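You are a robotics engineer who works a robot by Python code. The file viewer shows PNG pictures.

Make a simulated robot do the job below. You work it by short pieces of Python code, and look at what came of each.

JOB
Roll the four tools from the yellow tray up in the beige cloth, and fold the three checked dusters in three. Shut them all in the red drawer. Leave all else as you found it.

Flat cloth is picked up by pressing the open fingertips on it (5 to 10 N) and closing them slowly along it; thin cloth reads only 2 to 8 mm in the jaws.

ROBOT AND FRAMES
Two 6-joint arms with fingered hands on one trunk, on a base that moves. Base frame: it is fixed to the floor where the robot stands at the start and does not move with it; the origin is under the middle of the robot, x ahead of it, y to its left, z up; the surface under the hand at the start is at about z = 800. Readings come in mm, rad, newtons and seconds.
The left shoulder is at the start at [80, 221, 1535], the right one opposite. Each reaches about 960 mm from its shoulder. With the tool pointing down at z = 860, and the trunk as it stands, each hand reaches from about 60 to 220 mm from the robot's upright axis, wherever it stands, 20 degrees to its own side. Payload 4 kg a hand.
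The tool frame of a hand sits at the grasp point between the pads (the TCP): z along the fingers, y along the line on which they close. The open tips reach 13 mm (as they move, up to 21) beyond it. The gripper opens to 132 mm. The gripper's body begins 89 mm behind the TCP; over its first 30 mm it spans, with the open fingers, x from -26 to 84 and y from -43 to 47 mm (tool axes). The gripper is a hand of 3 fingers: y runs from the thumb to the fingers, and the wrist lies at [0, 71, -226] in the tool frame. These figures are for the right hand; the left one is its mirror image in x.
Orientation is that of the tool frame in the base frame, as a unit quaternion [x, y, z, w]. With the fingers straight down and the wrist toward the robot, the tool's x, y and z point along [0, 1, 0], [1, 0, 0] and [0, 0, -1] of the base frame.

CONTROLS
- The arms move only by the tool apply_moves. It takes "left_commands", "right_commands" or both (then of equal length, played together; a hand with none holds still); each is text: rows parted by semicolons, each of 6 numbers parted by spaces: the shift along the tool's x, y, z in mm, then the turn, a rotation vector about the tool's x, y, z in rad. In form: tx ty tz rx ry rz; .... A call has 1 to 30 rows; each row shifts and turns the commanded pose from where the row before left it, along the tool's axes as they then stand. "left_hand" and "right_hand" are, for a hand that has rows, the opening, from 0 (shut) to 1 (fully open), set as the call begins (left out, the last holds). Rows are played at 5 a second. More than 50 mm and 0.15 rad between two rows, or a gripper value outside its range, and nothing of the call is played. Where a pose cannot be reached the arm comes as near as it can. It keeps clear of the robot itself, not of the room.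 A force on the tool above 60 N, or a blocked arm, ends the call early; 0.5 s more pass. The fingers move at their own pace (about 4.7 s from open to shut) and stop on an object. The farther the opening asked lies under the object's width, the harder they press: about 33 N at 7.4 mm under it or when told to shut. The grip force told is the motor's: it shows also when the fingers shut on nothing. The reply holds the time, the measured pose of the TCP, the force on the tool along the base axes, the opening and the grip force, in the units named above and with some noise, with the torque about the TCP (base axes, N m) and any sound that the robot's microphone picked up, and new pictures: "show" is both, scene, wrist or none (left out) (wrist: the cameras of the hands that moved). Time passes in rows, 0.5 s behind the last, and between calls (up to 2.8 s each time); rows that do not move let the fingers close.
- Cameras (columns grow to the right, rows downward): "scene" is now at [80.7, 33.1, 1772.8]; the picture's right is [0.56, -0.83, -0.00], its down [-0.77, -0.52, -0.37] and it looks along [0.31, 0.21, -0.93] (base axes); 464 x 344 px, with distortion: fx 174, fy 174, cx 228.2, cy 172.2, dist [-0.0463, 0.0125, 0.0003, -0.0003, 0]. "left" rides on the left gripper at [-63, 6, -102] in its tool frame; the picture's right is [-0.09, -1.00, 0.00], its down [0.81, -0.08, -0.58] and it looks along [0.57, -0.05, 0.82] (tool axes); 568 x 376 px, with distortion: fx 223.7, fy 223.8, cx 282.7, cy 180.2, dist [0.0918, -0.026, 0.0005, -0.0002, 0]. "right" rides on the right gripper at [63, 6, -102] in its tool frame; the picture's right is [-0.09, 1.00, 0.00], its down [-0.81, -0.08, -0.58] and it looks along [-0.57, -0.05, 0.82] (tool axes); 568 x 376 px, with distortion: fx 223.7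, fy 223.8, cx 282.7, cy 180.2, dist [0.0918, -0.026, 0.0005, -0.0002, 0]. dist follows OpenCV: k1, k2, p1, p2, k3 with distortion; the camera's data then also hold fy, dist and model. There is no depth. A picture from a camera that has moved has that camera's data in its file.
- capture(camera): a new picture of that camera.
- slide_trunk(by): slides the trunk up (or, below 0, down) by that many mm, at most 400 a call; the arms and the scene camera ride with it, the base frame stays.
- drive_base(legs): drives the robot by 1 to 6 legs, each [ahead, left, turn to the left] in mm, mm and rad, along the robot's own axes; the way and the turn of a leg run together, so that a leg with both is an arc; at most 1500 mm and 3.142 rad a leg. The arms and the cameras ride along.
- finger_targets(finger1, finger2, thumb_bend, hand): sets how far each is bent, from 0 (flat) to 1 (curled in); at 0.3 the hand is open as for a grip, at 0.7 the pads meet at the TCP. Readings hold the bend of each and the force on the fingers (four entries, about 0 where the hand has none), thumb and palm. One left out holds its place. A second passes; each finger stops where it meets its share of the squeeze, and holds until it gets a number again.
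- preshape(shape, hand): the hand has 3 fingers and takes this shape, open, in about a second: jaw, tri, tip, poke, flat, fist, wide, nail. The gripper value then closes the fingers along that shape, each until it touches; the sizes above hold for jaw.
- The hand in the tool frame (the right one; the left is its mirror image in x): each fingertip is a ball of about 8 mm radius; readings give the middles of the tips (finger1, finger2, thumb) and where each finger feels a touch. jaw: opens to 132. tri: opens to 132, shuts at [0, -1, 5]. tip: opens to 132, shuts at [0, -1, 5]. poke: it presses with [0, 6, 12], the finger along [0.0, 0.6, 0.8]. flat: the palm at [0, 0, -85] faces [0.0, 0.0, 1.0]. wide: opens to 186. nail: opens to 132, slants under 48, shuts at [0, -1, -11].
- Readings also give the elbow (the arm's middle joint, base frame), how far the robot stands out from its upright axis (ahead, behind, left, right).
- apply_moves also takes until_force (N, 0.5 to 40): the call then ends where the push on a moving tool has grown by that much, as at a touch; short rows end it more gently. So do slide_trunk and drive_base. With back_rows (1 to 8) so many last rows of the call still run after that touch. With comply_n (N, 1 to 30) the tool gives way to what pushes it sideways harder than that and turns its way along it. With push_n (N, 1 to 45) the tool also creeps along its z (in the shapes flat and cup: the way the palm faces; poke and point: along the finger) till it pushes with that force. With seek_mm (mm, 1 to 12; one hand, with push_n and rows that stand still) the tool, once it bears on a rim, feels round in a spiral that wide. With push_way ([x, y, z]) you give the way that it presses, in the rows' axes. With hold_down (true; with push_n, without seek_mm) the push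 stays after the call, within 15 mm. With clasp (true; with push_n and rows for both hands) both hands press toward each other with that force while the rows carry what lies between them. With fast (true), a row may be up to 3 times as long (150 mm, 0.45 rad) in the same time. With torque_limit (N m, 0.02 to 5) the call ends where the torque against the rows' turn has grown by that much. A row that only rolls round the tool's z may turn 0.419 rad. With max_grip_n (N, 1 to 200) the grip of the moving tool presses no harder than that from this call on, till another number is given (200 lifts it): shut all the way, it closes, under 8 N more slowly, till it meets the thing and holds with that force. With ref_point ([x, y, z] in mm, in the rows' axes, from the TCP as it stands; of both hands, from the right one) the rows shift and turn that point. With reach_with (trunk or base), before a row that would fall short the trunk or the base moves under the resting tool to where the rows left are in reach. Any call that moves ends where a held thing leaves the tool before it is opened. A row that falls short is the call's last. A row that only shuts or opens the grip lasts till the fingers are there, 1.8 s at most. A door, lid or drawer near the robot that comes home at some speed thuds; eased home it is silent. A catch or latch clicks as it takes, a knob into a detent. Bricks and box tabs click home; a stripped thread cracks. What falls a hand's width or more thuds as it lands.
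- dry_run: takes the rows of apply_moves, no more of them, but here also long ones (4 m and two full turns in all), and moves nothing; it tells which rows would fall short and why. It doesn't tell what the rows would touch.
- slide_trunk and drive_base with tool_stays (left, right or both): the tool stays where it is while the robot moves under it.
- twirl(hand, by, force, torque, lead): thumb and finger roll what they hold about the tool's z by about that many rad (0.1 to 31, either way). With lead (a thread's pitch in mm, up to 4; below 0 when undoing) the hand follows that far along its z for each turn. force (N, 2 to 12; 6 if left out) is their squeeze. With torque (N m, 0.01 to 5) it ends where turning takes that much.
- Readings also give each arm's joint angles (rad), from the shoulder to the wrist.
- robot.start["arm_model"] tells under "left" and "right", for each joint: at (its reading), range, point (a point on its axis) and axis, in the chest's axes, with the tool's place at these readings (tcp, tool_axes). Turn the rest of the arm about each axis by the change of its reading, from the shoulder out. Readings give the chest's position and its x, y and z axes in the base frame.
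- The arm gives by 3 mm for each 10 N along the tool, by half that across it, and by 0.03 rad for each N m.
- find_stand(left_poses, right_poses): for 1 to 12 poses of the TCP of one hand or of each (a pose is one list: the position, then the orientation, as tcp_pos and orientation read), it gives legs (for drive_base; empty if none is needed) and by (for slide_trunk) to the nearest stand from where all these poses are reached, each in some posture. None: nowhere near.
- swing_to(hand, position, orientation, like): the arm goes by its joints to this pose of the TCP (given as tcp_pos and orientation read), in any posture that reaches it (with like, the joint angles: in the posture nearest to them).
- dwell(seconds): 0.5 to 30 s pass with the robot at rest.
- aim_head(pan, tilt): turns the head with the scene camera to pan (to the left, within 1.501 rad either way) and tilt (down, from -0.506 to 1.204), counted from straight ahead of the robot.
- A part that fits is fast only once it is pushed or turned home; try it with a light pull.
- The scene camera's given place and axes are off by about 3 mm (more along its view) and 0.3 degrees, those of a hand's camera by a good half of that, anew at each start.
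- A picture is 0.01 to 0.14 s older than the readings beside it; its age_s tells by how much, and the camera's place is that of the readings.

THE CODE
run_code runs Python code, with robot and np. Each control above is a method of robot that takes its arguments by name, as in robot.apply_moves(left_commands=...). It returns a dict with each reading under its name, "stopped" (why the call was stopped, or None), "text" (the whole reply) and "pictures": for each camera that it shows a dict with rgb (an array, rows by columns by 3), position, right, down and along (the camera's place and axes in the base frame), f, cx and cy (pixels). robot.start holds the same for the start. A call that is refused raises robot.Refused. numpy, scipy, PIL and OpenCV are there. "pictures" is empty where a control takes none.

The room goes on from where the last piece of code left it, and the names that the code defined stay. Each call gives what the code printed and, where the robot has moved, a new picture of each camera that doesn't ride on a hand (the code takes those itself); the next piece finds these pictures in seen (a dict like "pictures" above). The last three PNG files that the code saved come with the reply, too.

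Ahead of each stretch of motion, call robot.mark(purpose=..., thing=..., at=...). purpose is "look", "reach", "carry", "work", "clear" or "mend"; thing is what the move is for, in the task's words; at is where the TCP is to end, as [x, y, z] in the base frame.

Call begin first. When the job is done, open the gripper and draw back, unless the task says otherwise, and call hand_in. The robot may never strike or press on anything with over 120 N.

Request:
begin()

```text
The code runs in /workdir/runs/start0.
clock: 0.0
left_tcp_pos: [477.4, 222.0, 835.9]
left_orientation: [0.706, 0.708, -0.001, 0.001]
left_ft_force: [0.0, 0.0, 0.0]
left_wrist_torque: [0.0, 0.0, 0.0]
left_opening: 131.9
left_grasp_force: 0.0
left_shape: jaw
left_bend: [0.3, 0.3, 0.3]
left_finger forces: [0.0, 0.0, 0.0, 0.1, 0.1, 0.1]
left_fingertips: [[-11.9, 74.6, 4.4], [11.7, 73.9, 4.8], [-0.4, -75.1, 4.3]]
left_joint angles: [0.002, 0.295, 0.0, 1.018, 0.002, -2.007, 0.0]
left_elbow: [225.0, 221.0, 1187.0]
right_tcp_pos: [336.7, 48.4, 836.0]
right_orientation: [0.707, 0.707, 0.0, -0.001]
right_ft_force: [0.0, 0.0, 0.0]
right_wrist_torque: [0.0, 0.0, 0.0]
right_opening: 131.9
right_grasp_force: 0.0
right_shape: jaw
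right_bend: [0.3, 0.3, 0.3]
right_finger forces: [0.0, 0.0, 0.0, 0.0, 0.0, 0.0]
right_fingertips: [[11.4, 74.6, 4.1], [-11.5, 74.0, 4.9], [0.0, -75.2, 4.3]]
right_joint angles: [-0.689, 0.154, 0.0, 1.208, 0.449, -1.902, 0.719]
right_elbow: [153.0, -160.0, 1170.0]
trunk travel left (down, up): [-788.0, 52.0]
robot x, y, heading: [2.8, 4.0, 0.001]
stands out: [600.0, 290.0, 290.0, 320.0]
chest position: [3.3, 0.9, 1535.1]
chest axes: [[1.0, 0.0, -0.0022], [0.0, 1.0, -0.0006], [0.0022, 0.0006, 1.0]]
head pan, tilt: [0.6, 1.189]
at 0 s; pictures: scene
```

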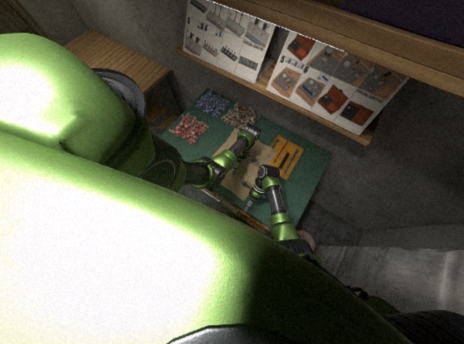

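```python
import numpy as np, cv2, json
from PIL import Image
print({k:(v if k not in('pictures','arm_model','text') else '...') for k,v in robot.start.items()})
print(robot.start['arm_model'])
def save(p,name,scale=2):
    im=Image.fromarray(np.asarray(p['rgb']).astype(np.uint8))
    im=im.resize((im.width*scale,im.height*scale),Image.LANCZOS); im.save(name)
P={}
for c in ['scene','left','right']:
    r=robot.capture(camera=c)
    p=r['pictures'][c]; P[c]=p
    print(c,{k:v for k,v in p.items() if k!='rgb'})
    save(p,c+'.png',3 if c=='scene' else 2)
```

```text
{'stopped': None, 'text': '...', 'clock': 0.0, 'left_tcp_pos': [477.4, 222.0, 835.9], 'left_orientation': [0.706, 0.708, -0.001, 0.001], 'left_ft_force': [0.0, 0.0, 0.0], 'left_wrist_torque': [0.0, 0.0, 0.0], 'left_opening': 131.9, 'left_grasp_force': 0.0, 'left_shape': 'jaw', 'left_bend': [0.3, 0.3, 0.3], 'left_finger forces': [0.0, 0.0, 0.0, 0.1, 0.1, 0.1], 'left_fingertips': [[-11.9, 74.6, 4.4], [11.7, 73.9, 4.8], [-0.4, -75.1, 4.3]], 'left_joint angles': [0.002, 0.295, 0.0, 1.018, 0.002, -2.007, 0.0], 'left_elbow': [225.0, 221.0, 1187.0], 'right_tcp_pos': [336.7, 48.4, 836.0], 'right_orientation': [0.707, 0.707, 0.0, -0.001], 'right_ft_force': [0.0, 0.0, 0.0], 'right_wrist_torque': [0.0, 0.0, 0.0], 'right_opening': 131.9, 'right_grasp_force': 0.0, 'right_shape': 'jaw', 'right_bend': [0.3, 0.3, 0.3], 'right_finger forces': [0.0, 0.0, 0.0, 0.0, 0.0, 0.0], 'right_fingertips': [[11.4, 74.6, 4.1], [-11.5, 74.0, 4.9], [0.0, -75.2, 4.3]], 'right_joint angles': [-0.689, 0.154, 0.0, 1.208, 0.449, -1.902, 0.719], 'right_elbow': [153.0, -160.0, 1170.0], 'trunk travel left (down, up)': [-788.0, 52.0], 'robot x, y, heading': [2.8, 4.0, 0.001], 'stands out': [600.0, 290.0, 290.0, 320.0], 'chest position': [3.3, 0.9, 1535.1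], 'chest axes': [[1.0, 0.0, -0.0022], [0.0, 1.0, -0.0006], [0.0022, 0.0006, 1.0]], 'head pan, tilt': [0.6, 1.189], 'pictures': '...', 'arm_model': '...'}
{'left': {'at': [0.00227, 0.29409, 0.0, 1.01753, 0.00105, -2.008, 0.0007], 'range': [[-1.8675, 1.8675], [-1.15192, 2.16421], [0.0, 0.0], [0.03491, 2.56563], [-2.86234, 2.86234], [-2.00713, 2.00713], [-3.00197, 3.00197]], 'point': [[76.5, 219.8, 104.0], [76.7, 219.9, 0.4], [109.5, 220.0, -107.2], [222.5, 220.4, -347.1], [318.7, 220.7, -411.7], [543.6, 221.2, -470.8], [498.8, 221.1, -524.6]], 'axis': [[-0.0022, -0.0006, 1.0], [0.0022, -1.0, -0.0006], [0.0, 0.0, 0.0], [0.0022, -1.0, -0.0006], [-0.9671, -0.0023, 0.2542], [0.0025, -1.0, 0.0005], [0.6397, 0.002, 0.7686]], 'slides': [False, False, False, False, False, False, False], 'tcp': [473.8, 221.0, -696.7], 'tool_axes': [[-0.003, 1.0, -0.0001], [1.0, 0.003, 0.004], [0.004, -0.0001, -1.0]]}, 'right': {'at': [-0.68941, 0.15411, 0.0, 1.20829, 0.4482, -1.90171, 0.71855], 'range': [[-1.8675, 1.8675], [-1.15192, 2.16421], [0.0, 0.0], [0.03491, 2.56563], [-2.86234, 2.86234], [-2.00713, 2.00713], [-3.00197, 3.00197]], 'point': [[76.5, -221.8, 103.8], [76.7, -221.8, 0.2], [90.3, -210.7, -111.0], [150.8, -161.1, -364.4], [227.5, -97.9, -423.9], [403.2, 46.8, -471.6], [358.3, 47.0, -525.4]], 'axis': [[0.0022, 0.0006, -1.0], [0.6361, -0.7716, 0.0009], [0.0, 0.0, 0.0], [0.6361, -0.7716, 0.0009], [0.7553, 0.6225, -0.205], [0.505, -0.7522, -0.4233], [-0.6404, 0.0023, -0.768]], 'slides': [False, False, False, False, False, False, False], 'tcp': [333.1, 47.4, -697.4], 'tool_axes': [[0.0007, 1.0, 0.0024], [1.0, -0.0008, 0.0031], [0.0031, 0.0024, -1.0]]}}
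scene {'position': array([  80.7,   33.1, 1772.8]), 'right': array([ 5.650e-01, -8.251e-01, -7.000e-04]), 'down': array([-0.7665, -0.5246, -0.3704]), 'along': array([ 0.3052,  0.2098, -0.9289]), 'f': 174.0, 'cx': 228.2, 'cy': 172.2, 'fy': 174.0, 'dist': array([-0.0463,  0.0125,  0.0003, -0.0003,  0.    ]), 'model': 'radial', 'age_s': 0.033}
left {'position': array([482.7, 159.6, 938.8]), 'right': array([-9.953e-01, -9.640e-02,  2.000e-04]), 'down': array([-0.0788,  0.8141,  0.5754]), 'along': array([-0.0556,  0.5727, -0.8179]), 'f': 223.7, 'cx': 282.7, 'cy': 180.2, 'fy': 223.8, 'dist': array([ 0.0918, -0.026 ,  0.0005, -0.0002,  0.    ]), 'model': 'radial', 'age_s': 0.045}
right {'position': array([343.4, 111. , 937.8]), 'right': array([ 0.9957, -0.0927, -0.0011]), 'down': array([-0.0752, -0.816 ,  0.5731]), 'along': array([-0.0541, -0.5706, -0.8195]), 'f': 223.7, 'cx': 282.7, 'cy': 180.2, 'fy': 223.8, 'dist': array([ 0.0918, -0.026 ,  0.0005, -0.0002,  0.    ]), 'model': 'radial', 'age_s': 0.029}
at 0 s; pictures: scene.png, left.png, right.png
```

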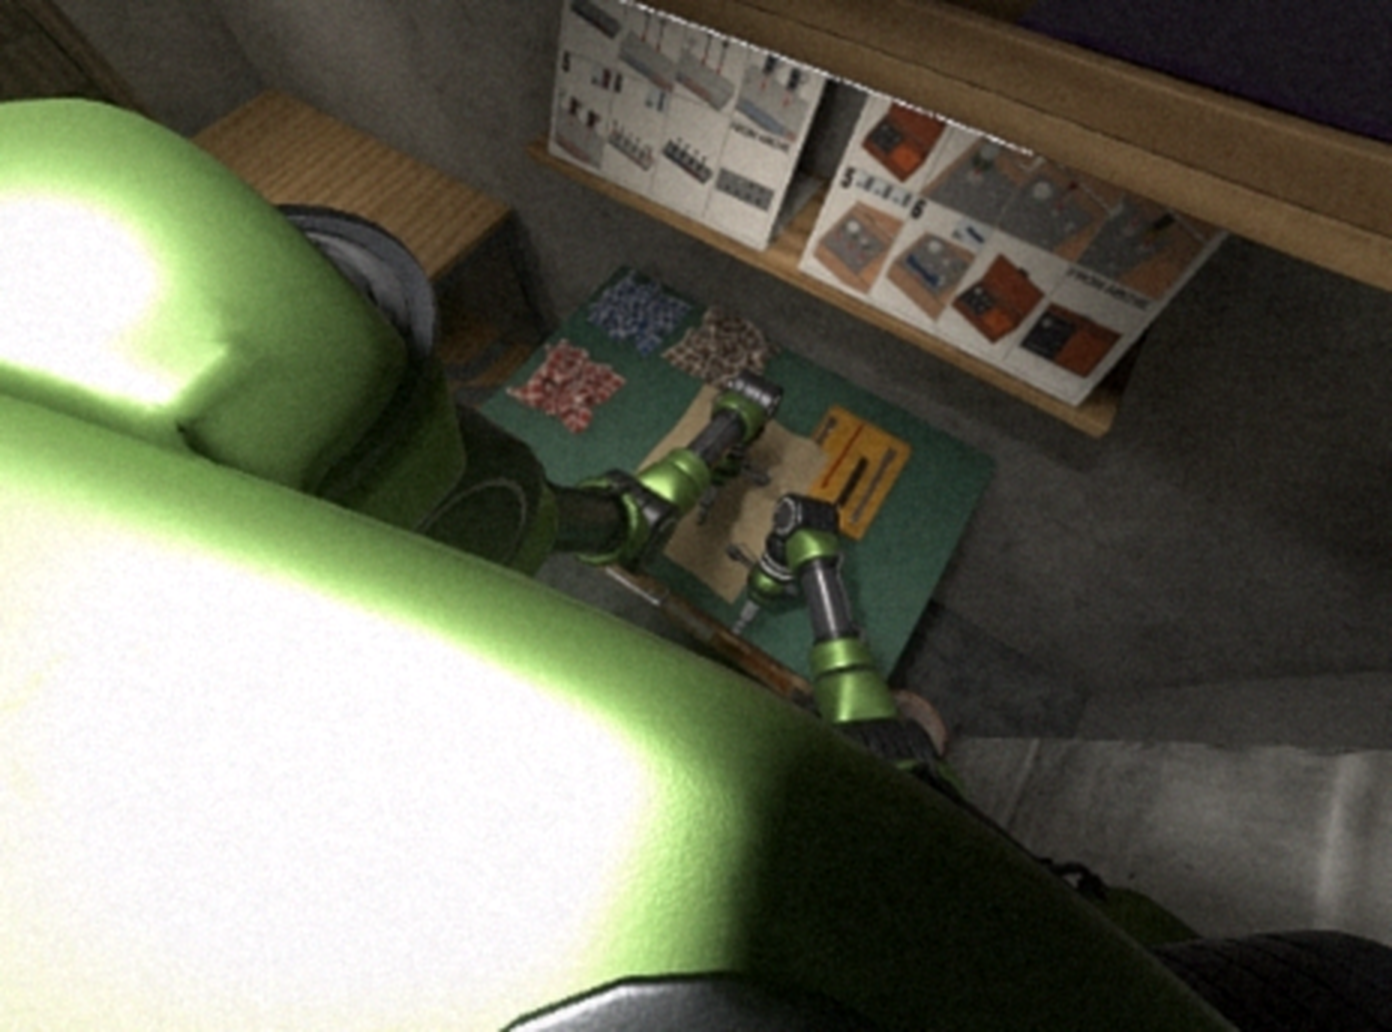

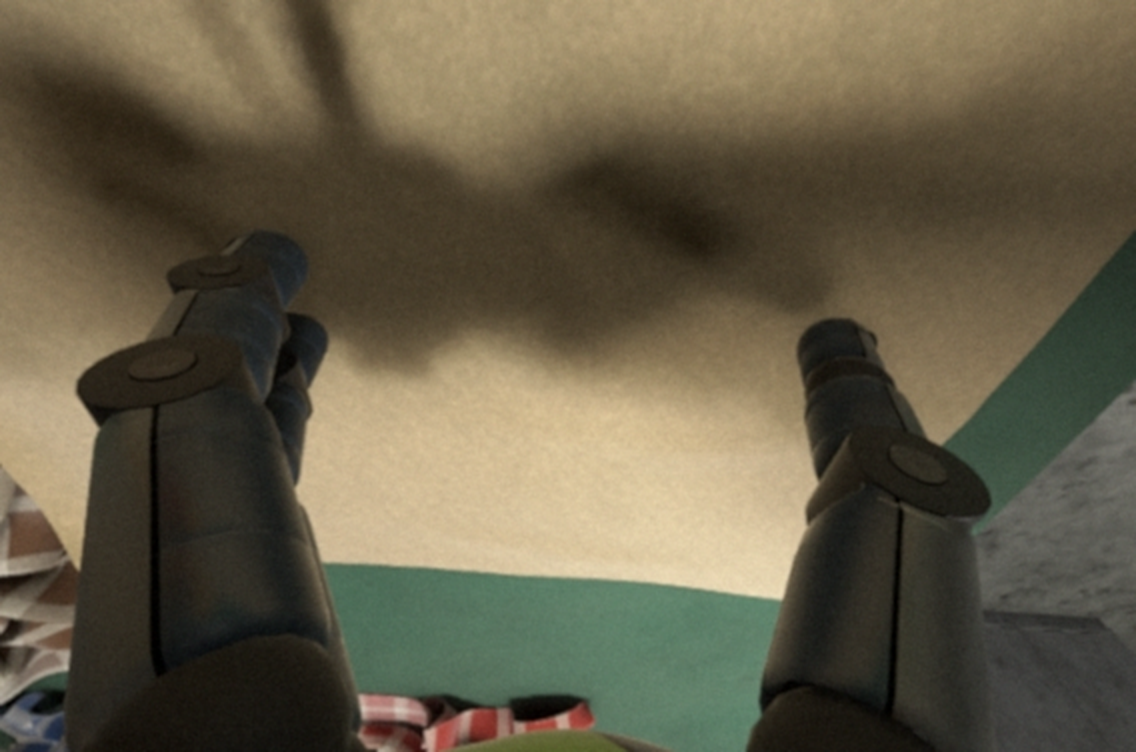

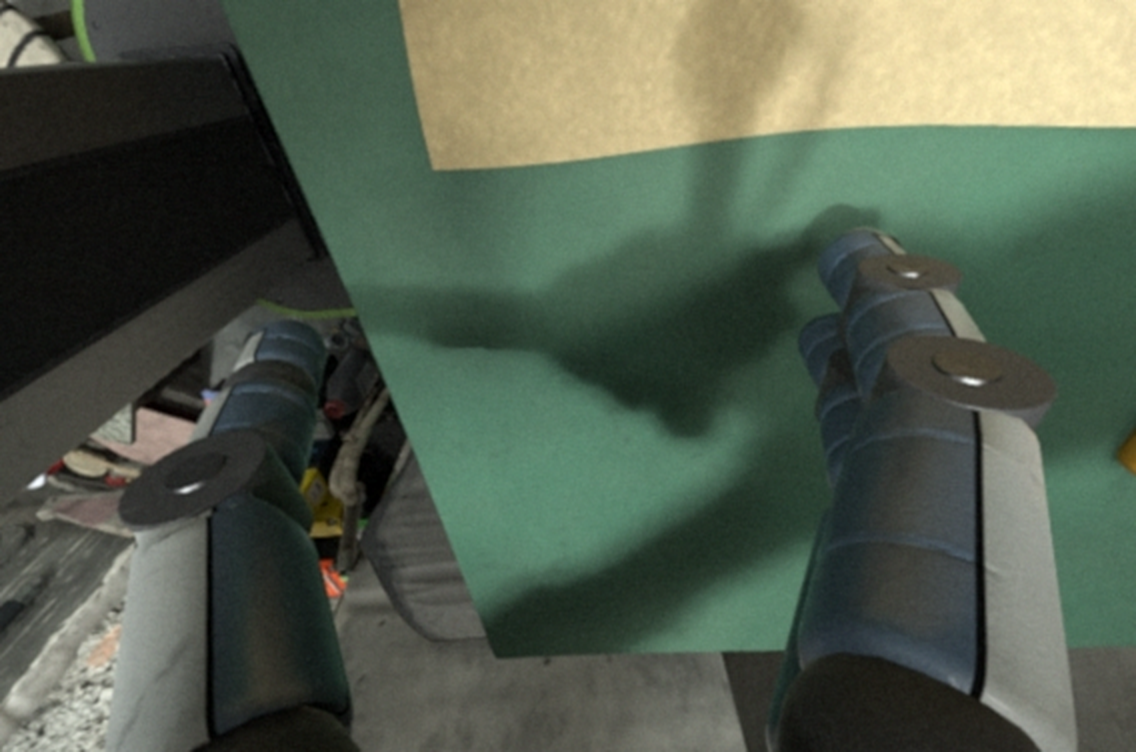

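```python
from scipy.spatial.transform import Rotation as Rot
def K(p): return np.array([[p['f'],0,p['cx']],[0,p.get('fy',p['f']),p['cy']],[0,0,1.]])
def RM(p): return np.array([p['right'],p['down'],p['along']],float)
def proj(p,X):
    X=np.asarray(X,float).reshape(-1,3)
    c=(X-np.asarray(p['position']))@RM(p).T
    x=c[:,0]/c[:,2]; y=c[:,1]/c[:,2]
    k1,k2,p1,p2,k3=p['dist']; r2=x*x+y*y
    r2c=np.minimum(r2,3.2)
    f=1+k1*r2c+k2*r2c**2+k3*r2c**3
    xd=x*f+2*p1*x*y+p2*(r2+2*x*x); yd=y*f+p1*(r2+2*y*y)+2*p2*x*y
    uv=np.stack([p['f']*xd+p['cx'],p.get('fy',p['f'])*yd+p['cy']],1)
    uv[c[:,2]<=1]=-1e4
    return uv
def ray(p,uv):
    uv=np.asarray(uv,float).reshape(-1,1,2)
    n=cv2.undistortPointsIter(uv,K(p),np.asarray(p['dist'],float),None,None,(cv2.TERM_CRITERIA_COUNT|cv2.TERM_CRITERIA_EPS,50,1e-9)).reshape(-1,2)
    d=np.c_[n,np.ones(len(n))]@RM(p)
    return d/np.linalg.norm(d,axis=1,keepdims=True)
def hit(p,uv,z=800):
    d=ray(p,uv); o=np.asarray(p['position'],float)
    return o+d*((z-o[2])/d[:,2])[:,None]
def tri(obs):
    A=np.zeros((3,3));b=np.zeros(3)
    for p,uv in obs:
        d=ray(p,uv)[0];M=np.eye(3)-np.outer(d,d);A+=M;b+=M@np.asarray(p['position'])
    X=np.linalg.solve(A,b)
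    return X,[float(np.linalg.norm(proj(p,X)[0]-uv)) for p,uv in obs]
def cap(c,n=1):
    acc=0
    for i in range(n):
        p=robot.capture(camera=c)['pictures'][c]; acc=acc+np.asarray(p['rgb']).astype(float)
    p=dict(p); p['rgb']=acc/n
    return p
def ortho(p,name=None,xr=(200,850),yr=(-300,850),z=800,s=1.2,grid=50,gain=1.0,gamma=1.0):
    # picture: up = +x, left = +y
    xs=np.arange(xr[1],xr[0],-1/s); ys=np.arange(yr[1],yr[0],-1/s)
    Y,X=np.meshgrid(ys,xs)
    uv=proj(p,np.stack([X.ravel(),Y.ravel(),np.full(X.size,z)],1)).reshape(X.shape+(2,)).astype(np.float32)
    im=cv2.remap(np.asarray(p['rgb']).astype(np.float32),uv[...,0],uv[...,1],cv2.INTER_CUBIC,borderValue=0)
    im=(np.clip(im*gain/255,0,1)**gamma*255).astype(np.uint8).copy()
    if grid:
        for x in range(int(np.ceil(xr[0]/grid))*grid,int(xr[1]),grid):
            r=int(round((xr[1]-x)*s))
            cv2.putText(im,str(x),(2,r+4),cv2.FONT_HERSHEY_SIMPLEX,0.42,(255,255,0),1,cv2.LINE_AA)
            for y in range(int(np.ceil(yr[0]/grid))*grid,int(yr[1]),grid):
                c=int(round((yr[1]-y)*s))
                cv2.drawMarker(im,(c,r),(0,255,255),cv2.MARKER_CROSS,5,1)
        for y in range(int(np.ceil(yr[0]/grid))*grid,int(yr[1]),grid):
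            c=int(round((yr[1]-y)*s))
            cv2.putText(im,str(y),(c-12,12),cv2.FONT_HERSHEY_SIMPLEX,0.42,(255,255,0),1,cv2.LINE_AA)
    if name: Image.fromarray(im).save(name)
    return im
def save(p,name,scale=2,box=None,gain=1.0,gamma=1.0):
    a=(np.clip(np.asarray(p['rgb'],float)*gain/255,0,1)**gamma*255).astype(np.uint8)
    im=Image.fromarray(a)
    if box: im=im.crop(box)
    im=im.resize((int(im.width*scale),int(im.height*scale)),Image.BICUBIC); im.save(name)
import time
t=time.time()
S0=cap('scene',12)
print(time.time()-t, robot.capture(camera='scene').get('clock'))
ortho(S0,'o.png',xr=(150,900),yr=(-300,900),gain=1.5,gamma=0.85)
save(S0,'s.png',7,box=(150,75,345,255),gain=1.5,gamma=0.85)
```

```text
2.027594566345215 None
at 0 s; pictures: o.png, s.png
```

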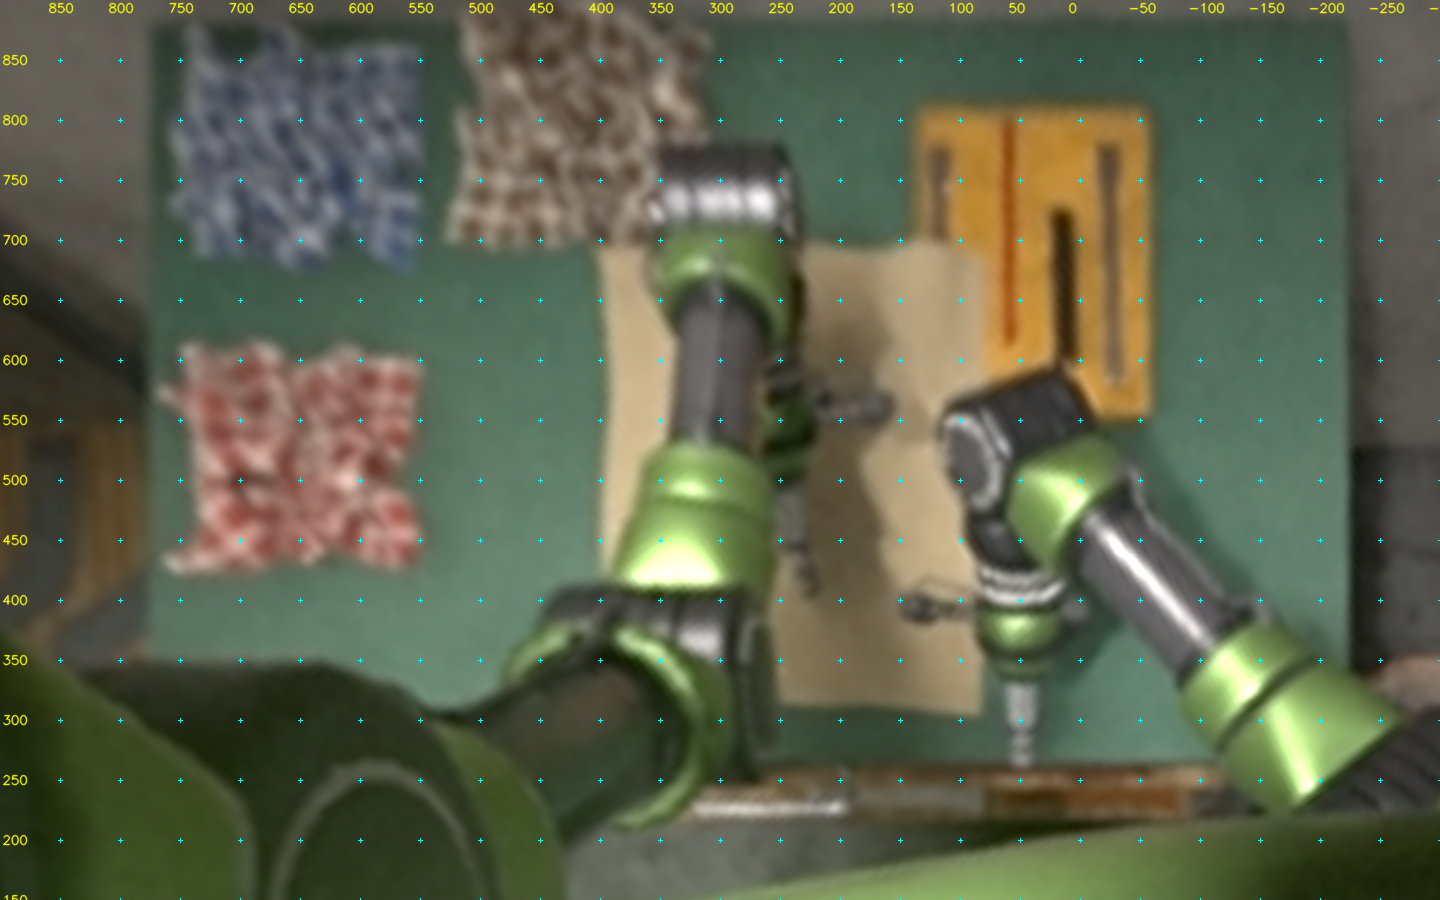

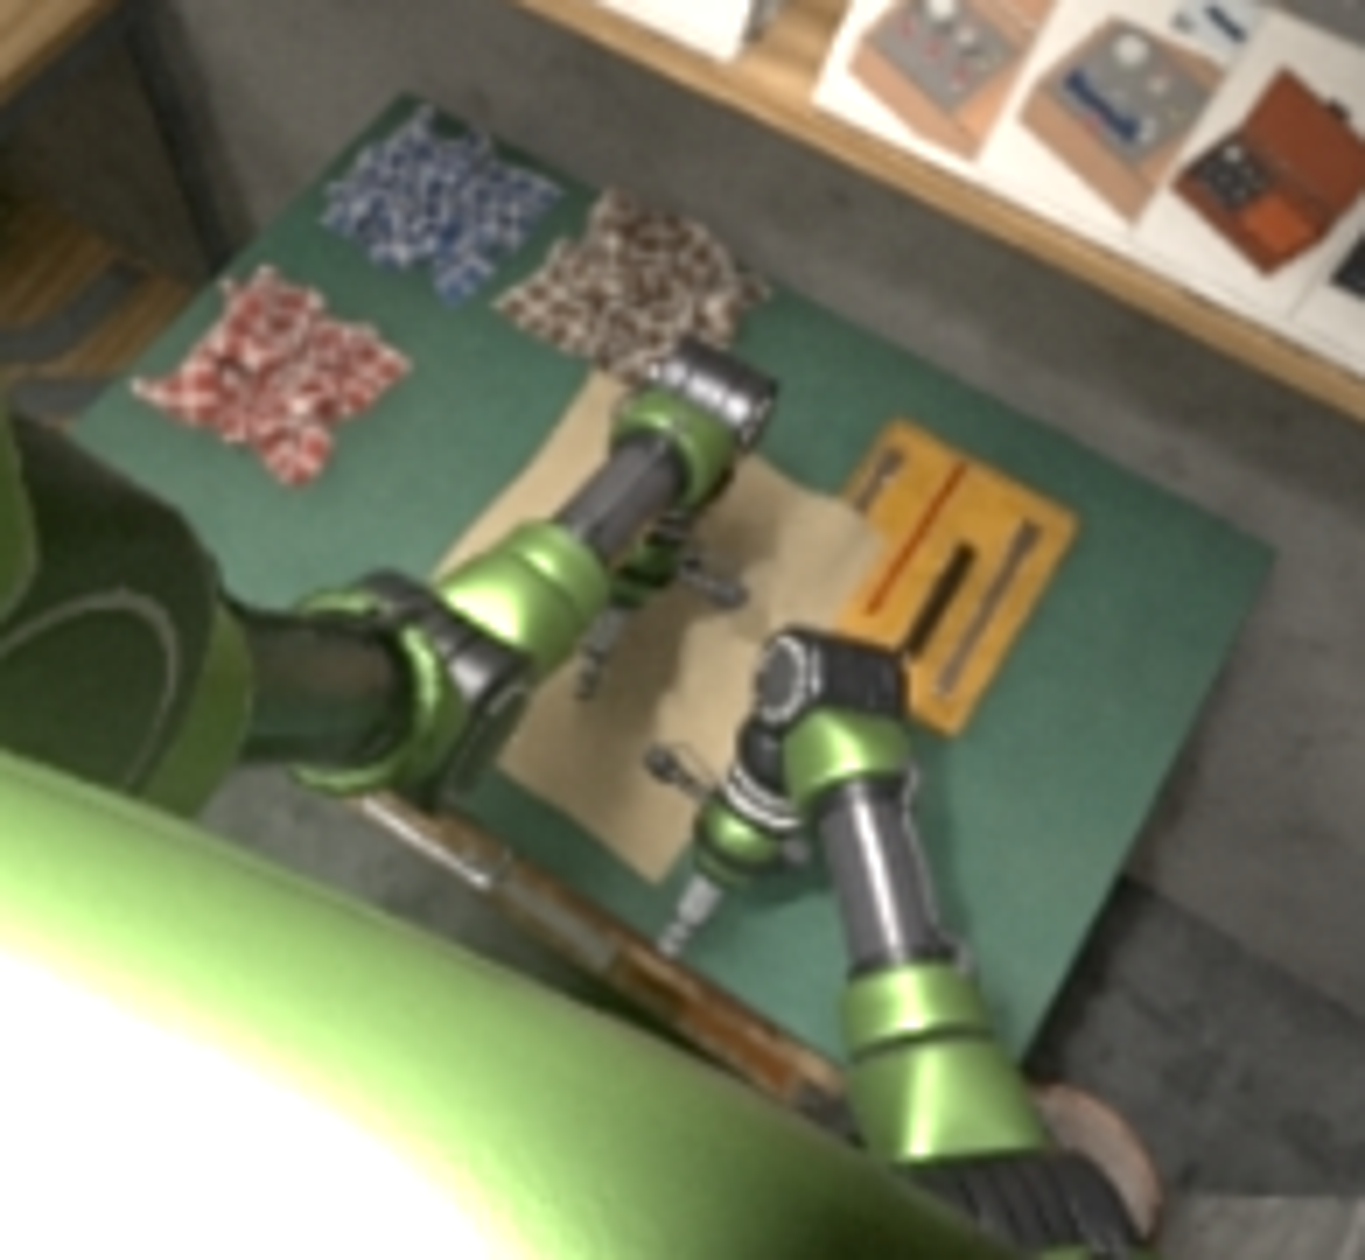

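```python
L0=cap('left',6); R0=cap('right',6)
robot.mark(purpose='look',thing='red drawer',at=[477,222,836])
r=robot.aim_head(pan=0.0,tilt=1.0)
print(r['text'])
S1=cap('scene',16)
save(S1,'s.png',3,gain=1.5,gamma=0.8)
ortho(S1,'o.png',xr=(150,900),yr=(-300,900),gain=1.5,gamma=0.85)
```

```text
clock: 1.4
left_tcp_pos: [477.5, 222.0, 836.1]
left_orientation: [0.706, 0.708, -0.001, 0.0]
left_ft_force: [0.1, 0.1, -0.1]
left_wrist_torque: [-0.01, 0.02, 0.0]
left_opening: 131.9
left_grasp_force: 0.2
left_shape: jaw
left_bend: [0.3, 0.3, 0.3]
left_finger forces: [0.0, 0.0, 0.1, 0.0, 0.1, 0.0]
left_fingertips: [[-11.9, 74.6, 4.4], [11.7, 73.9, 4.8], [-0.4, -75.1, 4.3]]
left_joint angles: [0.002, 0.295, 0.0, 1.016, 0.002, -2.009, 0.0]
left_elbow: [225.0, 221.0, 1187.0]
right_tcp_pos: [337.0, 48.6, 836.0]
right_orientation: [0.707, 0.707, -0.001, -0.001]
right_ft_force: [0.0, 0.2, -0.1]
right_wrist_torque: [-0.03, 0.01, 0.01]
right_opening: 131.9
right_grasp_force: 0.0
right_shape: jaw
right_bend: [0.3, 0.3, 0.3]
right_finger forces: [0.1, 0.0, 0.0, 0.0, 0.0, 0.0]
right_fingertips: [[11.4, 74.6, 4.1], [-11.5, 74.0, 4.9], [0.0, -75.2, 4.3]]
right_joint angles: [-0.689, 0.155, 0.0, 1.206, 0.449, -1.902, 0.719]
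right_elbow: [154.0, -160.0, 1171.0]
trunk travel left (down, up): [-788.0, 52.0]
robot x, y, heading: [2.8, 4.0, 0.001]
stands out: [600.0, 290.0, 290.0, 320.0]
chest position: [3.3, 1.0, 1535.1]
chest axes: [[1.0, 0.0, -0.0021], [0.0, 1.0, -0.0006], [0.0021, 0.0006, 1.0]]
head pan, tilt: [0.002, 1.0]
at 1 s; pictures: scene, s.png, o.png
```

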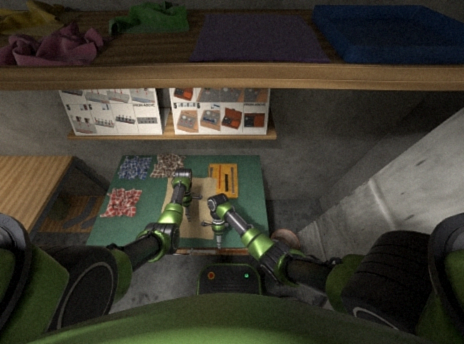

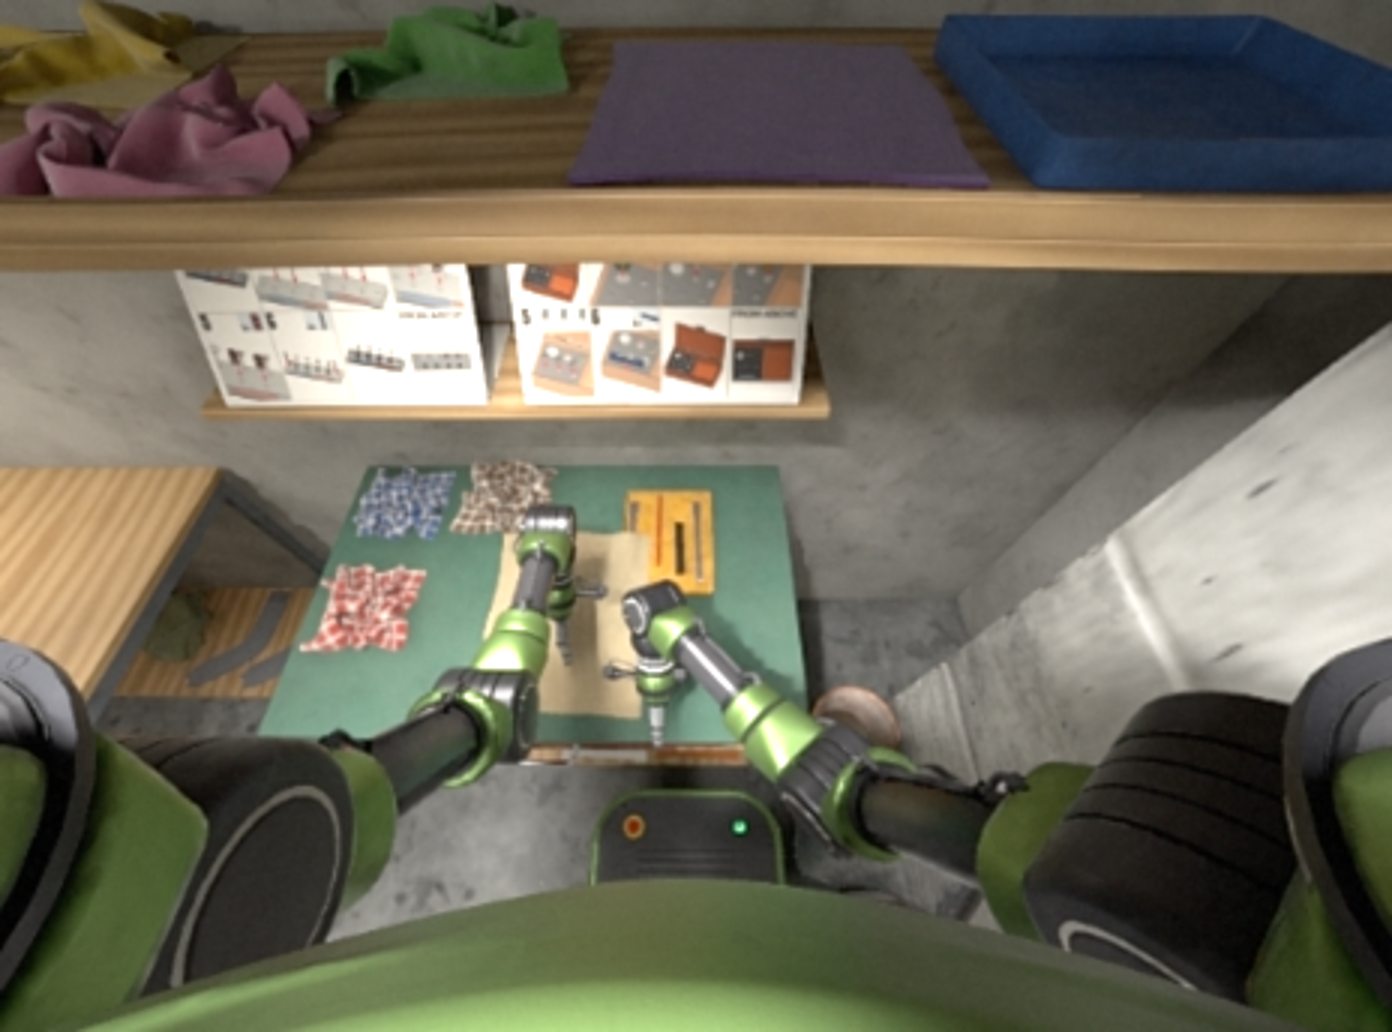

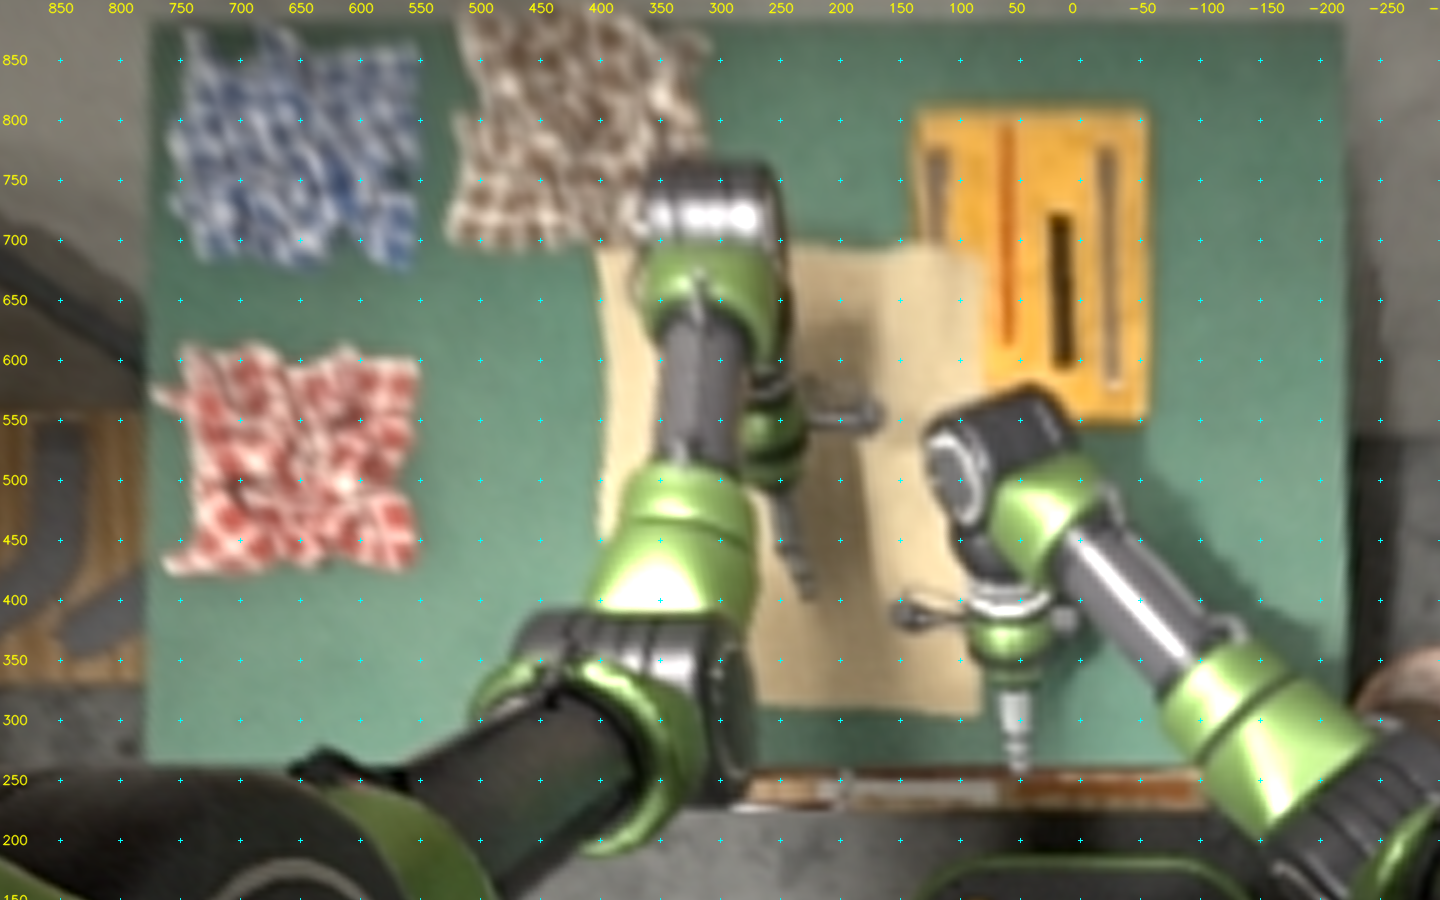

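```python
AM=robot.start['arm_model']
JI=[0,1,3,4,5,6]
def rodr(a,t):
    a=np.asarray(a,float); a=a/np.linalg.norm(a)
    Kx=np.array([[0,-a[2],a[1]],[a[2],0,-a[0]],[-a[1],a[0],0]])
    return np.eye(3)+np.sin(t)*Kx+(1-np.cos(t))*Kx@Kx
def fk(h,q,full=False):
    m=AM[h]; R=np.eye(3); t=np.zeros(3); pts=[];axs=[]
    for k,i in enumerate(JI):
        a=np.array(m['axis'][i]); p=np.array(m['point'][i])
        pts.append(R@p+t); axs.append(R@a/np.linalg.norm(a))
        Ri=rodr(a,q[k]-m['at'][i]); ti=p-Ri@p
        t=R@ti+t; R=R@Ri
    P=R@np.array(m['tcp'])+t; Rt=R@np.array(m['tool_axes']).T
    return (P,Rt,np.array(pts),np.array(axs)) if full else (P,Rt)
def lim(h): return np.array([AM[h]['range'][i] for i in JI])
def ik(h,P,R,q0,it=60):
    q=np.array(q0,float); L=lim(h)
    for _ in range(it):
        p,Rt,pts,axs=fk(h,q,True)
        e=np.r_[(P-p),300*cv2.Rodrigues(R@Rt.T)[0].ravel()]
        if np.linalg.norm(e)<0.3: break
        J=np.vstack([np.cross(axs,p-pts).T,300*axs.T])
        dq=np.linalg.solve(J.T@J+100*np.eye(6),J.T@e)
        n=np.abs(dq).max()
        if n>0.4: dq*=0.4/n
        q=np.clip(q+dq,L[:,0],L[:,1])
    return q,float(np.linalg.norm(e))
def Rdown(yaw_deg=0,tilt=None):
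    # yaw: direction of the tool's y (thumb->fingers) from base +x, ccw
    R0=np.array([[0,1,0],[1,0,0],[0,0,-1.]]).T
    return Rot.from_euler('z',yaw_deg,degrees=True).as_matrix()@R0
q0={h:np.array([AM[h]['at'][i] for i in JI]) for h in AM}
def ikall(h,P,R,chestz):
    Pc=np.array(P,float)-np.array([3,1,chestz]); sols=[]
    for s4,s5,s6 in [(0,-1.5,0),(1,-1,1.5),(-1,-1,-1.5),(1,-1,-1.5),(-1,-1,1.5),(0,-.6,2.8),(0,-.6,-2.8),(2.5,.7,0),(-2.5,.7,0),(1.5,1,0),(-1.5,1,0)]:
        q,e=ik(h,Pc,R,[0,0.4,1.1,s4,s5,s6],40)
        if e<1 and not any(np.abs(q-s).max()<0.1 for s in sols): sols.append(q)
    return sols
for cz in [1535,1350,1200]:
    print('chest',cz)
    for yaw in [0,45,90,135,180,-135,-90,-45]:
        s=''
        for x in [320,450,600,750,850]:
            so=ikall('left',[x,250,810],Rdown(yaw),cz)
            s+=' | %d: '%x+(';'.join(','.join('%.1f'%v for v in q[3:]) for q in so) or '-')
        print(yaw,s)
# shelf triangulation
print(S1['position'],S0['position'])
print(hit(S1,[[232,63],[232,88],[232,10]],1500), hit(S1,[[232,63],[232,88],[232,10]],1400))
```

```text
chest 1535
0  | 320: - | 450: -0.0,-1.9,-0.1 | 600: - | 750: - | 850: -
45  | 320: 0.3,-1.9,0.5;-2.8,1.9,-2.6 | 450: 0.4,-1.8,0.6;-2.8,1.8,-2.5 | 600: - | 750: - | 850: -
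90  | 320: 0.6,-1.6,1.1;-2.5,1.6,-2.0 | 450: 0.7,-1.5,1.2;-2.5,1.5,-1.9 | 600: - | 750: - | 850: -
135  | 320: 0.7,-1.1,1.7;-2.4,1.1,-1.5 | 450: 0.7,-1.0,1.8;-2.4,1.0,-1.3 | 600: 0.7,-0.9,1.8;-2.4,0.9,-1.4 | 750: - | 850: -
180  | 320: 0.2,-0.6,2.8 | 450: 0.1,-0.6,3.0 | 600: - | 750: - | 850: -
-135  | 320: -0.7,-0.9,-1.9;2.4,0.9,1.2 | 450: -0.7,-0.9,-2.0;2.5,0.9,1.1 | 600: -0.7,-0.8,-1.9;2.4,0.8,1.2 | 750: - | 850: -
-90  | 320: -0.7,-1.5,-1.3;2.5,1.5,1.9 | 450: -0.7,-1.4,-1.3;2.4,1.4,1.8 | 600: - | 750: - | 850: -
-45  | 320: -0.5,-1.8,-0.7;2.7,1.8,2.4 | 450: -0.5,-1.8,-0.7;2.7,1.8,2.4 | 600: - | 750: - | 850: -
chest 1350
0  | 320: - | 450: - | 600: - | 750: - | 850: -
45  | 320: - | 450: - | 600: - | 750: - | 850: -
90  | 320: - | 450: 0.7,-2.0,1.6;-2.4,2.0,-1.6 | 600: 0.7,-1.8,1.5;-2.4,1.8,-1.6 | 750: - | 850: -
135  | 320: 0.6,-1.5,2.0;-2.5,1.5,-1.1 | 450: 0.6,-1.5,2.2;-2.6,1.5,-1.0 | 600: 0.6,-1.4,2.2;-2.6,1.4,-0.9 | 750: 0.6,-1.1,2.0;-2.5,1.1,-1.1 | 850: -
180  | 320: 0.1,-1.1,2.9 | 450: - | 600: - | 750: - | 850: -
-135  | 320: -0.5,-1.3,-2.2;2.6,1.3,0.9 | 450: -0.5,-1.4,-2.3;2.6,1.4,0.8 | 600: -0.5,-1.3,-2.3;2.6,1.3,0.8 | 750: -0.6,-1.0,-2.1;2.6,1.0,1.0 | 850: -
-90  | 320: -0.7,-1.9,-1.6;2.4,1.9,1.5 | 450: -0.7,-1.9,-1.7;2.4,1.9,1.5 | 600: -0.7,-1.7,-1.6;2.4,1.7,1.5 | 750: - | 850: -
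-45  | 320: - | 450: - | 600: - | 750: - | 850: -
chest 1200
0  | 320: - | 450: - | 600: - | 750: - | 850: -
45  | 320: - | 450: - | 600: - | 750: - | 850: -
90  | 320: - | 450: - | 600: - | 750: 0.7,-1.8,1.5;-2.4,1.8,-1.6 | 850: -
135  | 320: - | 450: 0.6,-1.9,2.4;-2.5,1.9,-0.7 | 600: 0.6,-1.7,2.4;-2.6,1.7,-0.7 | 750: 0.5,-1.5,2.3;-2.6,1.4,-0.9 | 850: -
180  | 320: - | 450: - | 600: - | 750: - | 850: -
-135  | 320: - | 450: -0.5,-1.8,-2.6;2.6,1.8,0.6 | 600: -0.5,-1.7,-2.5;2.6,1.7,0.6 | 750: -0.5,-1.4,-2.4;2.6,1.4,0.8 | 850: -
-90  | 320: - | 450: - | 600: - | 750: -0.7,-1.7,-1.6;2.4,1.7,1.5 | 850: -
-45  | 320: - | 450: - | 600: - | 750: - | 850: -
[1.0360e+02 1.3000e+00 1.7848e+03] [  80.7   33.1 1772.8]
[[ 719.28590936  -10.5889808  1500.        ]
 [ 571.60630258   -8.96864267 1500.        ]
 [1295.59812676  -16.99189432 1500.        ]] [[ 935.46775955  -14.76348249 1400.        ]
 [ 735.93435827  -12.5742054  1400.        ]
 [1714.13679487  -23.41461002 1400.        ]]
at 1 s; pictures: none, as the robot has not moved
```

```python
from scipy.spatial.transform import Slerp
ST={'r':r}
def upd(r):
    ST['r']=r; return r
def pose(h):
    r=ST['r']; return np.array(r[h+'_tcp_pos'],float), Rot.from_quat(r[h+'_orientation']).as_matrix()
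def yawof(R): return np.degrees(np.arctan2(R[1,1],R[0,1]))
def brief(r=None):
    r=r or ST['r']
    print('t',r['clock'],'stopped',r['stopped'],'base',r['robot x, y, heading'],'chest z',r['chest position'][2])
    for h in ('left','right'):
        R=Rot.from_quat(r[h+'_orientation']).as_matrix()
        print(' ',h,r[h+'_tcp_pos'],'yaw %.1f'%yawof(R),'z',np.round(R[:,2],2),'F',r[h+'_ft_force'],'open',r[h+'_opening'],'grip',r[h+'_grasp_force'],'ff',r[h+'_finger forces'],'q',np.round(np.array(r[h+'_joint angles'])[JI],2))
    known=('clock','left_','right_','trunk travel','robot x','stands out','chest ','head pan')
    for l in r['text'].split('\n'):
        if not l.startswith(known): print('  >>',l)
def plan(left=None,right=None,step=35,rstep=0.13,ns=None,start=None):
    """left/right: lists of (pos,R or None). Returns absolute poses per row."""
    hands={h:w for h,w in (('left',left),('right',right)) if w}
    cur={h:(start[h] if start and h in start else pose(h)) for h in hands}
    out={h:[cur[h]] for h in hands}
    nk=max(len(w) for w in hands.values())
    for k in range(nk):
        tg={}
        n=1
        for h,w in hands.items():
            p,R=w[min(k,len(w)-1)]
            p=cur[h][0] if p is None else np.array(p,float); R=cur[h][1] if R is None else R
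            tg[h]=(p,R)
            st=step[k] if isinstance(step,(list,tuple)) else step
            n=max(n,int(np.ceil(np.linalg.norm(p-cur[h][0])/st-1e-6)),int(np.ceil(Rot.from_matrix(cur[h][1].T@R).magnitude()/rstep-1e-6)))
        if ns and ns[k]: n=ns[k]
        for h in hands:
            p0,Ra=cur[h]; p1,Rb=tg[h]; rv=Rot.from_matrix(Ra.T@Rb).as_rotvec()
            for i in range(1,n+1):
                out[h].append((p0+(p1-p0)*i/n,Ra@Rot.from_rotvec(rv*i/n).as_matrix()))
            cur[h]=tg[h]
    return out
def rows(seq):
    o=[]
    for (p0,Ra),(p1,Rb) in zip(seq[:-1],seq[1:]):
        o.append(' '.join('%.2f'%v for v in Ra.T@(p1-p0))+' '+' '.join('%.4f'%v for v in Rot.from_matrix(Ra.T@Rb).as_rotvec()))
    return o
def chestT(r=None):
    r=r or ST['r']; return np.array(r['chest position'],float),np.array(r['chest axes'],float).T
def simq(h,seq,q=None,chest=None,verbose=True):
    c,C=chestT() if chest is None else (np.array(chest,float),np.eye(3))
    q=np.array(ST['r'][h+'_joint angles'])[JI] if q is None else np.array(q)
    L=lim(h); worst=0; mm=9; Q=[]
    for p,R in seq:
        q,e=ik(h,C.T@(p-c),C.T@R,q); worst=max(worst,e); mm=min(mm,(q-L[:,0]).min(),(L[:,1]-q).min()); Q.append(np.r_[q,e])
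    if verbose: print(h,'rows',len(seq)-1,'worst err %.1f'%worst,'min margin %.2f'%mm,'end q',np.round(q,2))
    return np.array(Q)
def dry(pl):
    kw={h+'_commands':'; '.join(rows(s)[:30]) for h,s in pl.items()}
    r=robot.dry_run(**kw); print(r['text'])
def play(pl,show='none',**kw):
    R={h:rows(s) for h,s in pl.items()}; n=len(next(iter(R.values())))
    for a in range(0,n,30):
        k=dict(kw)
        r=upd(robot.apply_moves(show=show if a+30>=n else 'none',**{h+'_commands':'; '.join(x[a:a+30]) for h,x in R.items()},**k))
        if r['stopped']: break
    return r
pl=plan(left=[([470,230,880],Rdown(45)),([460,240,990],Rdown(135))],right=[([370,-20,880],Rdown(-20)),([470,-230,990],Rdown(80))])
for h in pl: print(np.round(simq(h,pl[h]),2))
dry(pl)
```

```text
left rows 21 worst err 18.5 min margin 0.00 end q [ 0.21 -0.11  1.96  0.57 -1.44  2.19]
[[ 0.000e+00  3.000e-01  1.000e+00  0.000e+00 -2.000e+00 -0.000e+00
   5.000e-02]
 [ 2.000e-02  2.900e-01  1.040e+00  7.000e-02 -2.010e+00  1.000e-01
   6.620e+00]
 [ 4.000e-02  2.800e-01  1.080e+00  1.300e-01 -2.010e+00  2.000e-01
   1.304e+01]
 [ 6.000e-02  2.600e-01  1.120e+00  2.000e-01 -2.010e+00  3.100e-01
   1.704e+01]
 [ 8.000e-02  2.400e-01  1.160e+00  2.700e-01 -2.010e+00  4.100e-01
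   1.851e+01]
 [ 1.000e-01  2.300e-01  1.210e+00  3.300e-01 -2.010e+00  5.200e-01
   1.741e+01]
 [ 1.200e-01  2.100e-01  1.250e+00  3.900e-01 -2.010e+00  6.300e-01
   1.379e+01]
 [ 1.300e-01  1.900e-01  1.300e+00  4.500e-01 -2.010e+00  7.400e-01
   7.810e+00]
 [ 1.500e-01  1.600e-01  1.350e+00  5.000e-01 -2.010e+00  8.500e-01
   9.800e-01]
 [ 1.600e-01  1.400e-01  1.400e+00  5.500e-01 -1.990e+00  9.600e-01
   0.000e+00]
 [ 1.800e-01  1.200e-01  1.450e+00  6.000e-01 -1.960e+00  1.060e+00
   0.000e+00]
 [ 1.900e-01  1.000e-01  1.500e+00  6.300e-01 -1.920e+00  1.170e+00
   0.000e+00]
 [ 2.000e-01  8.000e-02  1.550e+00  6.600e-01 -1.880e+00  1.270e+00
   0.000e+00]
 [ 2.100e-01  5.000e-02  1.600e+00  6.800e-01 -1.840e+00  1.370e+00
   0.000e+00]
 [ 2.200e-01  3.000e-02  1.650e+00  7.000e-01 -1.790e+00  1.470e+00
   0.000e+00]
 [ 2.200e-01  1.000e-02  1.690e+00  7.100e-01 -1.740e+00  1.570e+00
   0.000e+00]
 [ 2.300e-01 -1.000e-02  1.740e+00  7.000e-01 -1.690e+00  1.670e+00
   0.000e+00]
 [ 2.300e-01 -3.000e-02  1.790e+00  7.000e-01 -1.640e+00  1.770e+00
   0.000e+00]
 [ 2.300e-01 -5.000e-02  1.830e+00  6.800e-01 -1.590e+00  1.870e+00
   0.000e+00]
 [ 2.200e-01 -7.000e-02  1.870e+00  6.500e-01 -1.540e+00  1.980e+00
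   0.000e+00]
 [ 2.200e-01 -9.000e-02  1.920e+00  6.200e-01 -1.490e+00  2.080e+00
   0.000e+00]
 [ 2.100e-01 -1.100e-01  1.960e+00  5.700e-01 -1.440e+00  2.190e+00
   0.000e+00]]
right rows 21 worst err 146.6 min margin 0.00 end q [-0.15  0.08  1.75 -0.73 -1.98 -1.49]
[[-6.9000e-01  1.6000e-01  1.1900e+00  4.5000e-01 -1.9000e+00  7.1000e-01
   3.0000e-02]
 [-6.6000e-01  1.4000e-01  1.2400e+00  4.6000e-01 -1.9200e+00  7.4000e-01
   0.0000e+00]
 [-6.2000e-01  1.3000e-01  1.2800e+00  4.7000e-01 -1.9300e+00  7.7000e-01
   0.0000e+00]
 [-5.9000e-01  1.1000e-01  1.3200e+00  4.9000e-01 -1.9400e+00  8.0000e-01
   2.9000e-01]
 [-5.6000e-01  9.0000e-02  1.3600e+00  5.0000e-01 -1.9500e+00  8.3000e-01
   2.8000e-01]
 [-5.3000e-01  8.0000e-02  1.3900e+00  5.1000e-01 -1.9600e+00  8.5000e-01
   2.7000e-01]
 [-4.9000e-01  7.0000e-02  1.4300e+00  5.2000e-01 -1.9700e+00  8.8000e-01
   2.7000e-01]
 [-4.6000e-01  5.0000e-02  1.4600e+00  5.3000e-01 -1.9800e+00  9.1000e-01
   2.6000e-01]
 [-4.3000e-01  7.0000e-02  1.4700e+00  4.7000e-01 -2.0100e+00  7.7000e-01
   2.4810e+01]
 [-4.1000e-01  8.0000e-02  1.4800e+00  3.9000e-01 -2.0100e+00  6.3000e-01
   5.7430e+01]
 [-3.9000e-01  9.0000e-02  1.5000e+00  2.9000e-01 -2.0100e+00  4.7000e-01
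   8.7420e+01]
 [-3.7000e-01  1.0000e-01  1.5300e+00  1.9000e-01 -2.0100e+00  2.9000e-01
   1.1332e+02]
 [-3.5000e-01  1.0000e-01  1.5600e+00  7.0000e-02 -2.0100e+00  1.1000e-01
   1.3314e+02]
 [-3.4000e-01  1.1000e-01  1.5800e+00 -6.0000e-02 -2.0100e+00 -9.0000e-02
   1.4470e+02]
 [-3.2000e-01  1.1000e-01  1.6000e+00 -1.9000e-01 -2.0100e+00 -2.9000e-01
   1.4656e+02]
 [-3.1000e-01  1.1000e-01  1.6200e+00 -3.1000e-01 -2.0100e+00 -4.9000e-01
   1.3884e+02]
 [-2.9000e-01  1.1000e-01  1.6300e+00 -4.3000e-01 -2.0100e+00 -6.9000e-01
   1.2313e+02]
 [-2.7000e-01  1.0000e-01  1.6500e+00 -5.2000e-01 -2.0100e+00 -8.7000e-01
   1.0156e+02]
 [-2.4000e-01  1.0000e-01  1.6700e+00 -6.0000e-01 -2.0100e+00 -1.0400e+00
   7.6050e+01]
 [-2.1000e-01  9.0000e-02  1.7000e+00 -6.6000e-01 -2.0100e+00 -1.2000e+00
   4.8060e+01]
 [-1.8000e-01  8.0000e-02  1.7200e+00 -7.0000e-01 -2.0100e+00 -1.3500e+00
   1.8670e+01]
 [-1.5000e-01  8.0000e-02  1.7500e+00 -7.3000e-01 -1.9800e+00 -1.4900e+00
   0.0000e+00]]
left hand would fall short: row 1, 2, 3, 4, 6 (row 1: joint 5 at its end (1 is at the shoulder); short by 5.0 mm and 0.052 rad; another posture of the arm reaches the last pose; with reach_with the robot looks for a place from which the rows are in reach)
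right hand would fall short: row 8, 9, 10, 11, 12, 13, 14, 15, 16, 17, 18, 19, 20, 21 (row 8: joint 5 at its end (1 is at the shoulder); short by 13.0 mm and 0.087 rad; another posture of the arm reaches the last pose; with reach_with the robot looks for a place from which the rows are in reach)
left fingertips at the last pose, as now bent (base frame): [[415.0, 300.0, 986.0], [398.0, 283.0, 986.0], [512.0, 186.0, 988.0]]
right fingertips at the last pose, as now bent (base frame): [[469.0, -156.0, 986.0], [493.0, -161.0, 986.0], [455.0, -305.0, 987.0]]
at 1 s; pictures: scene
```

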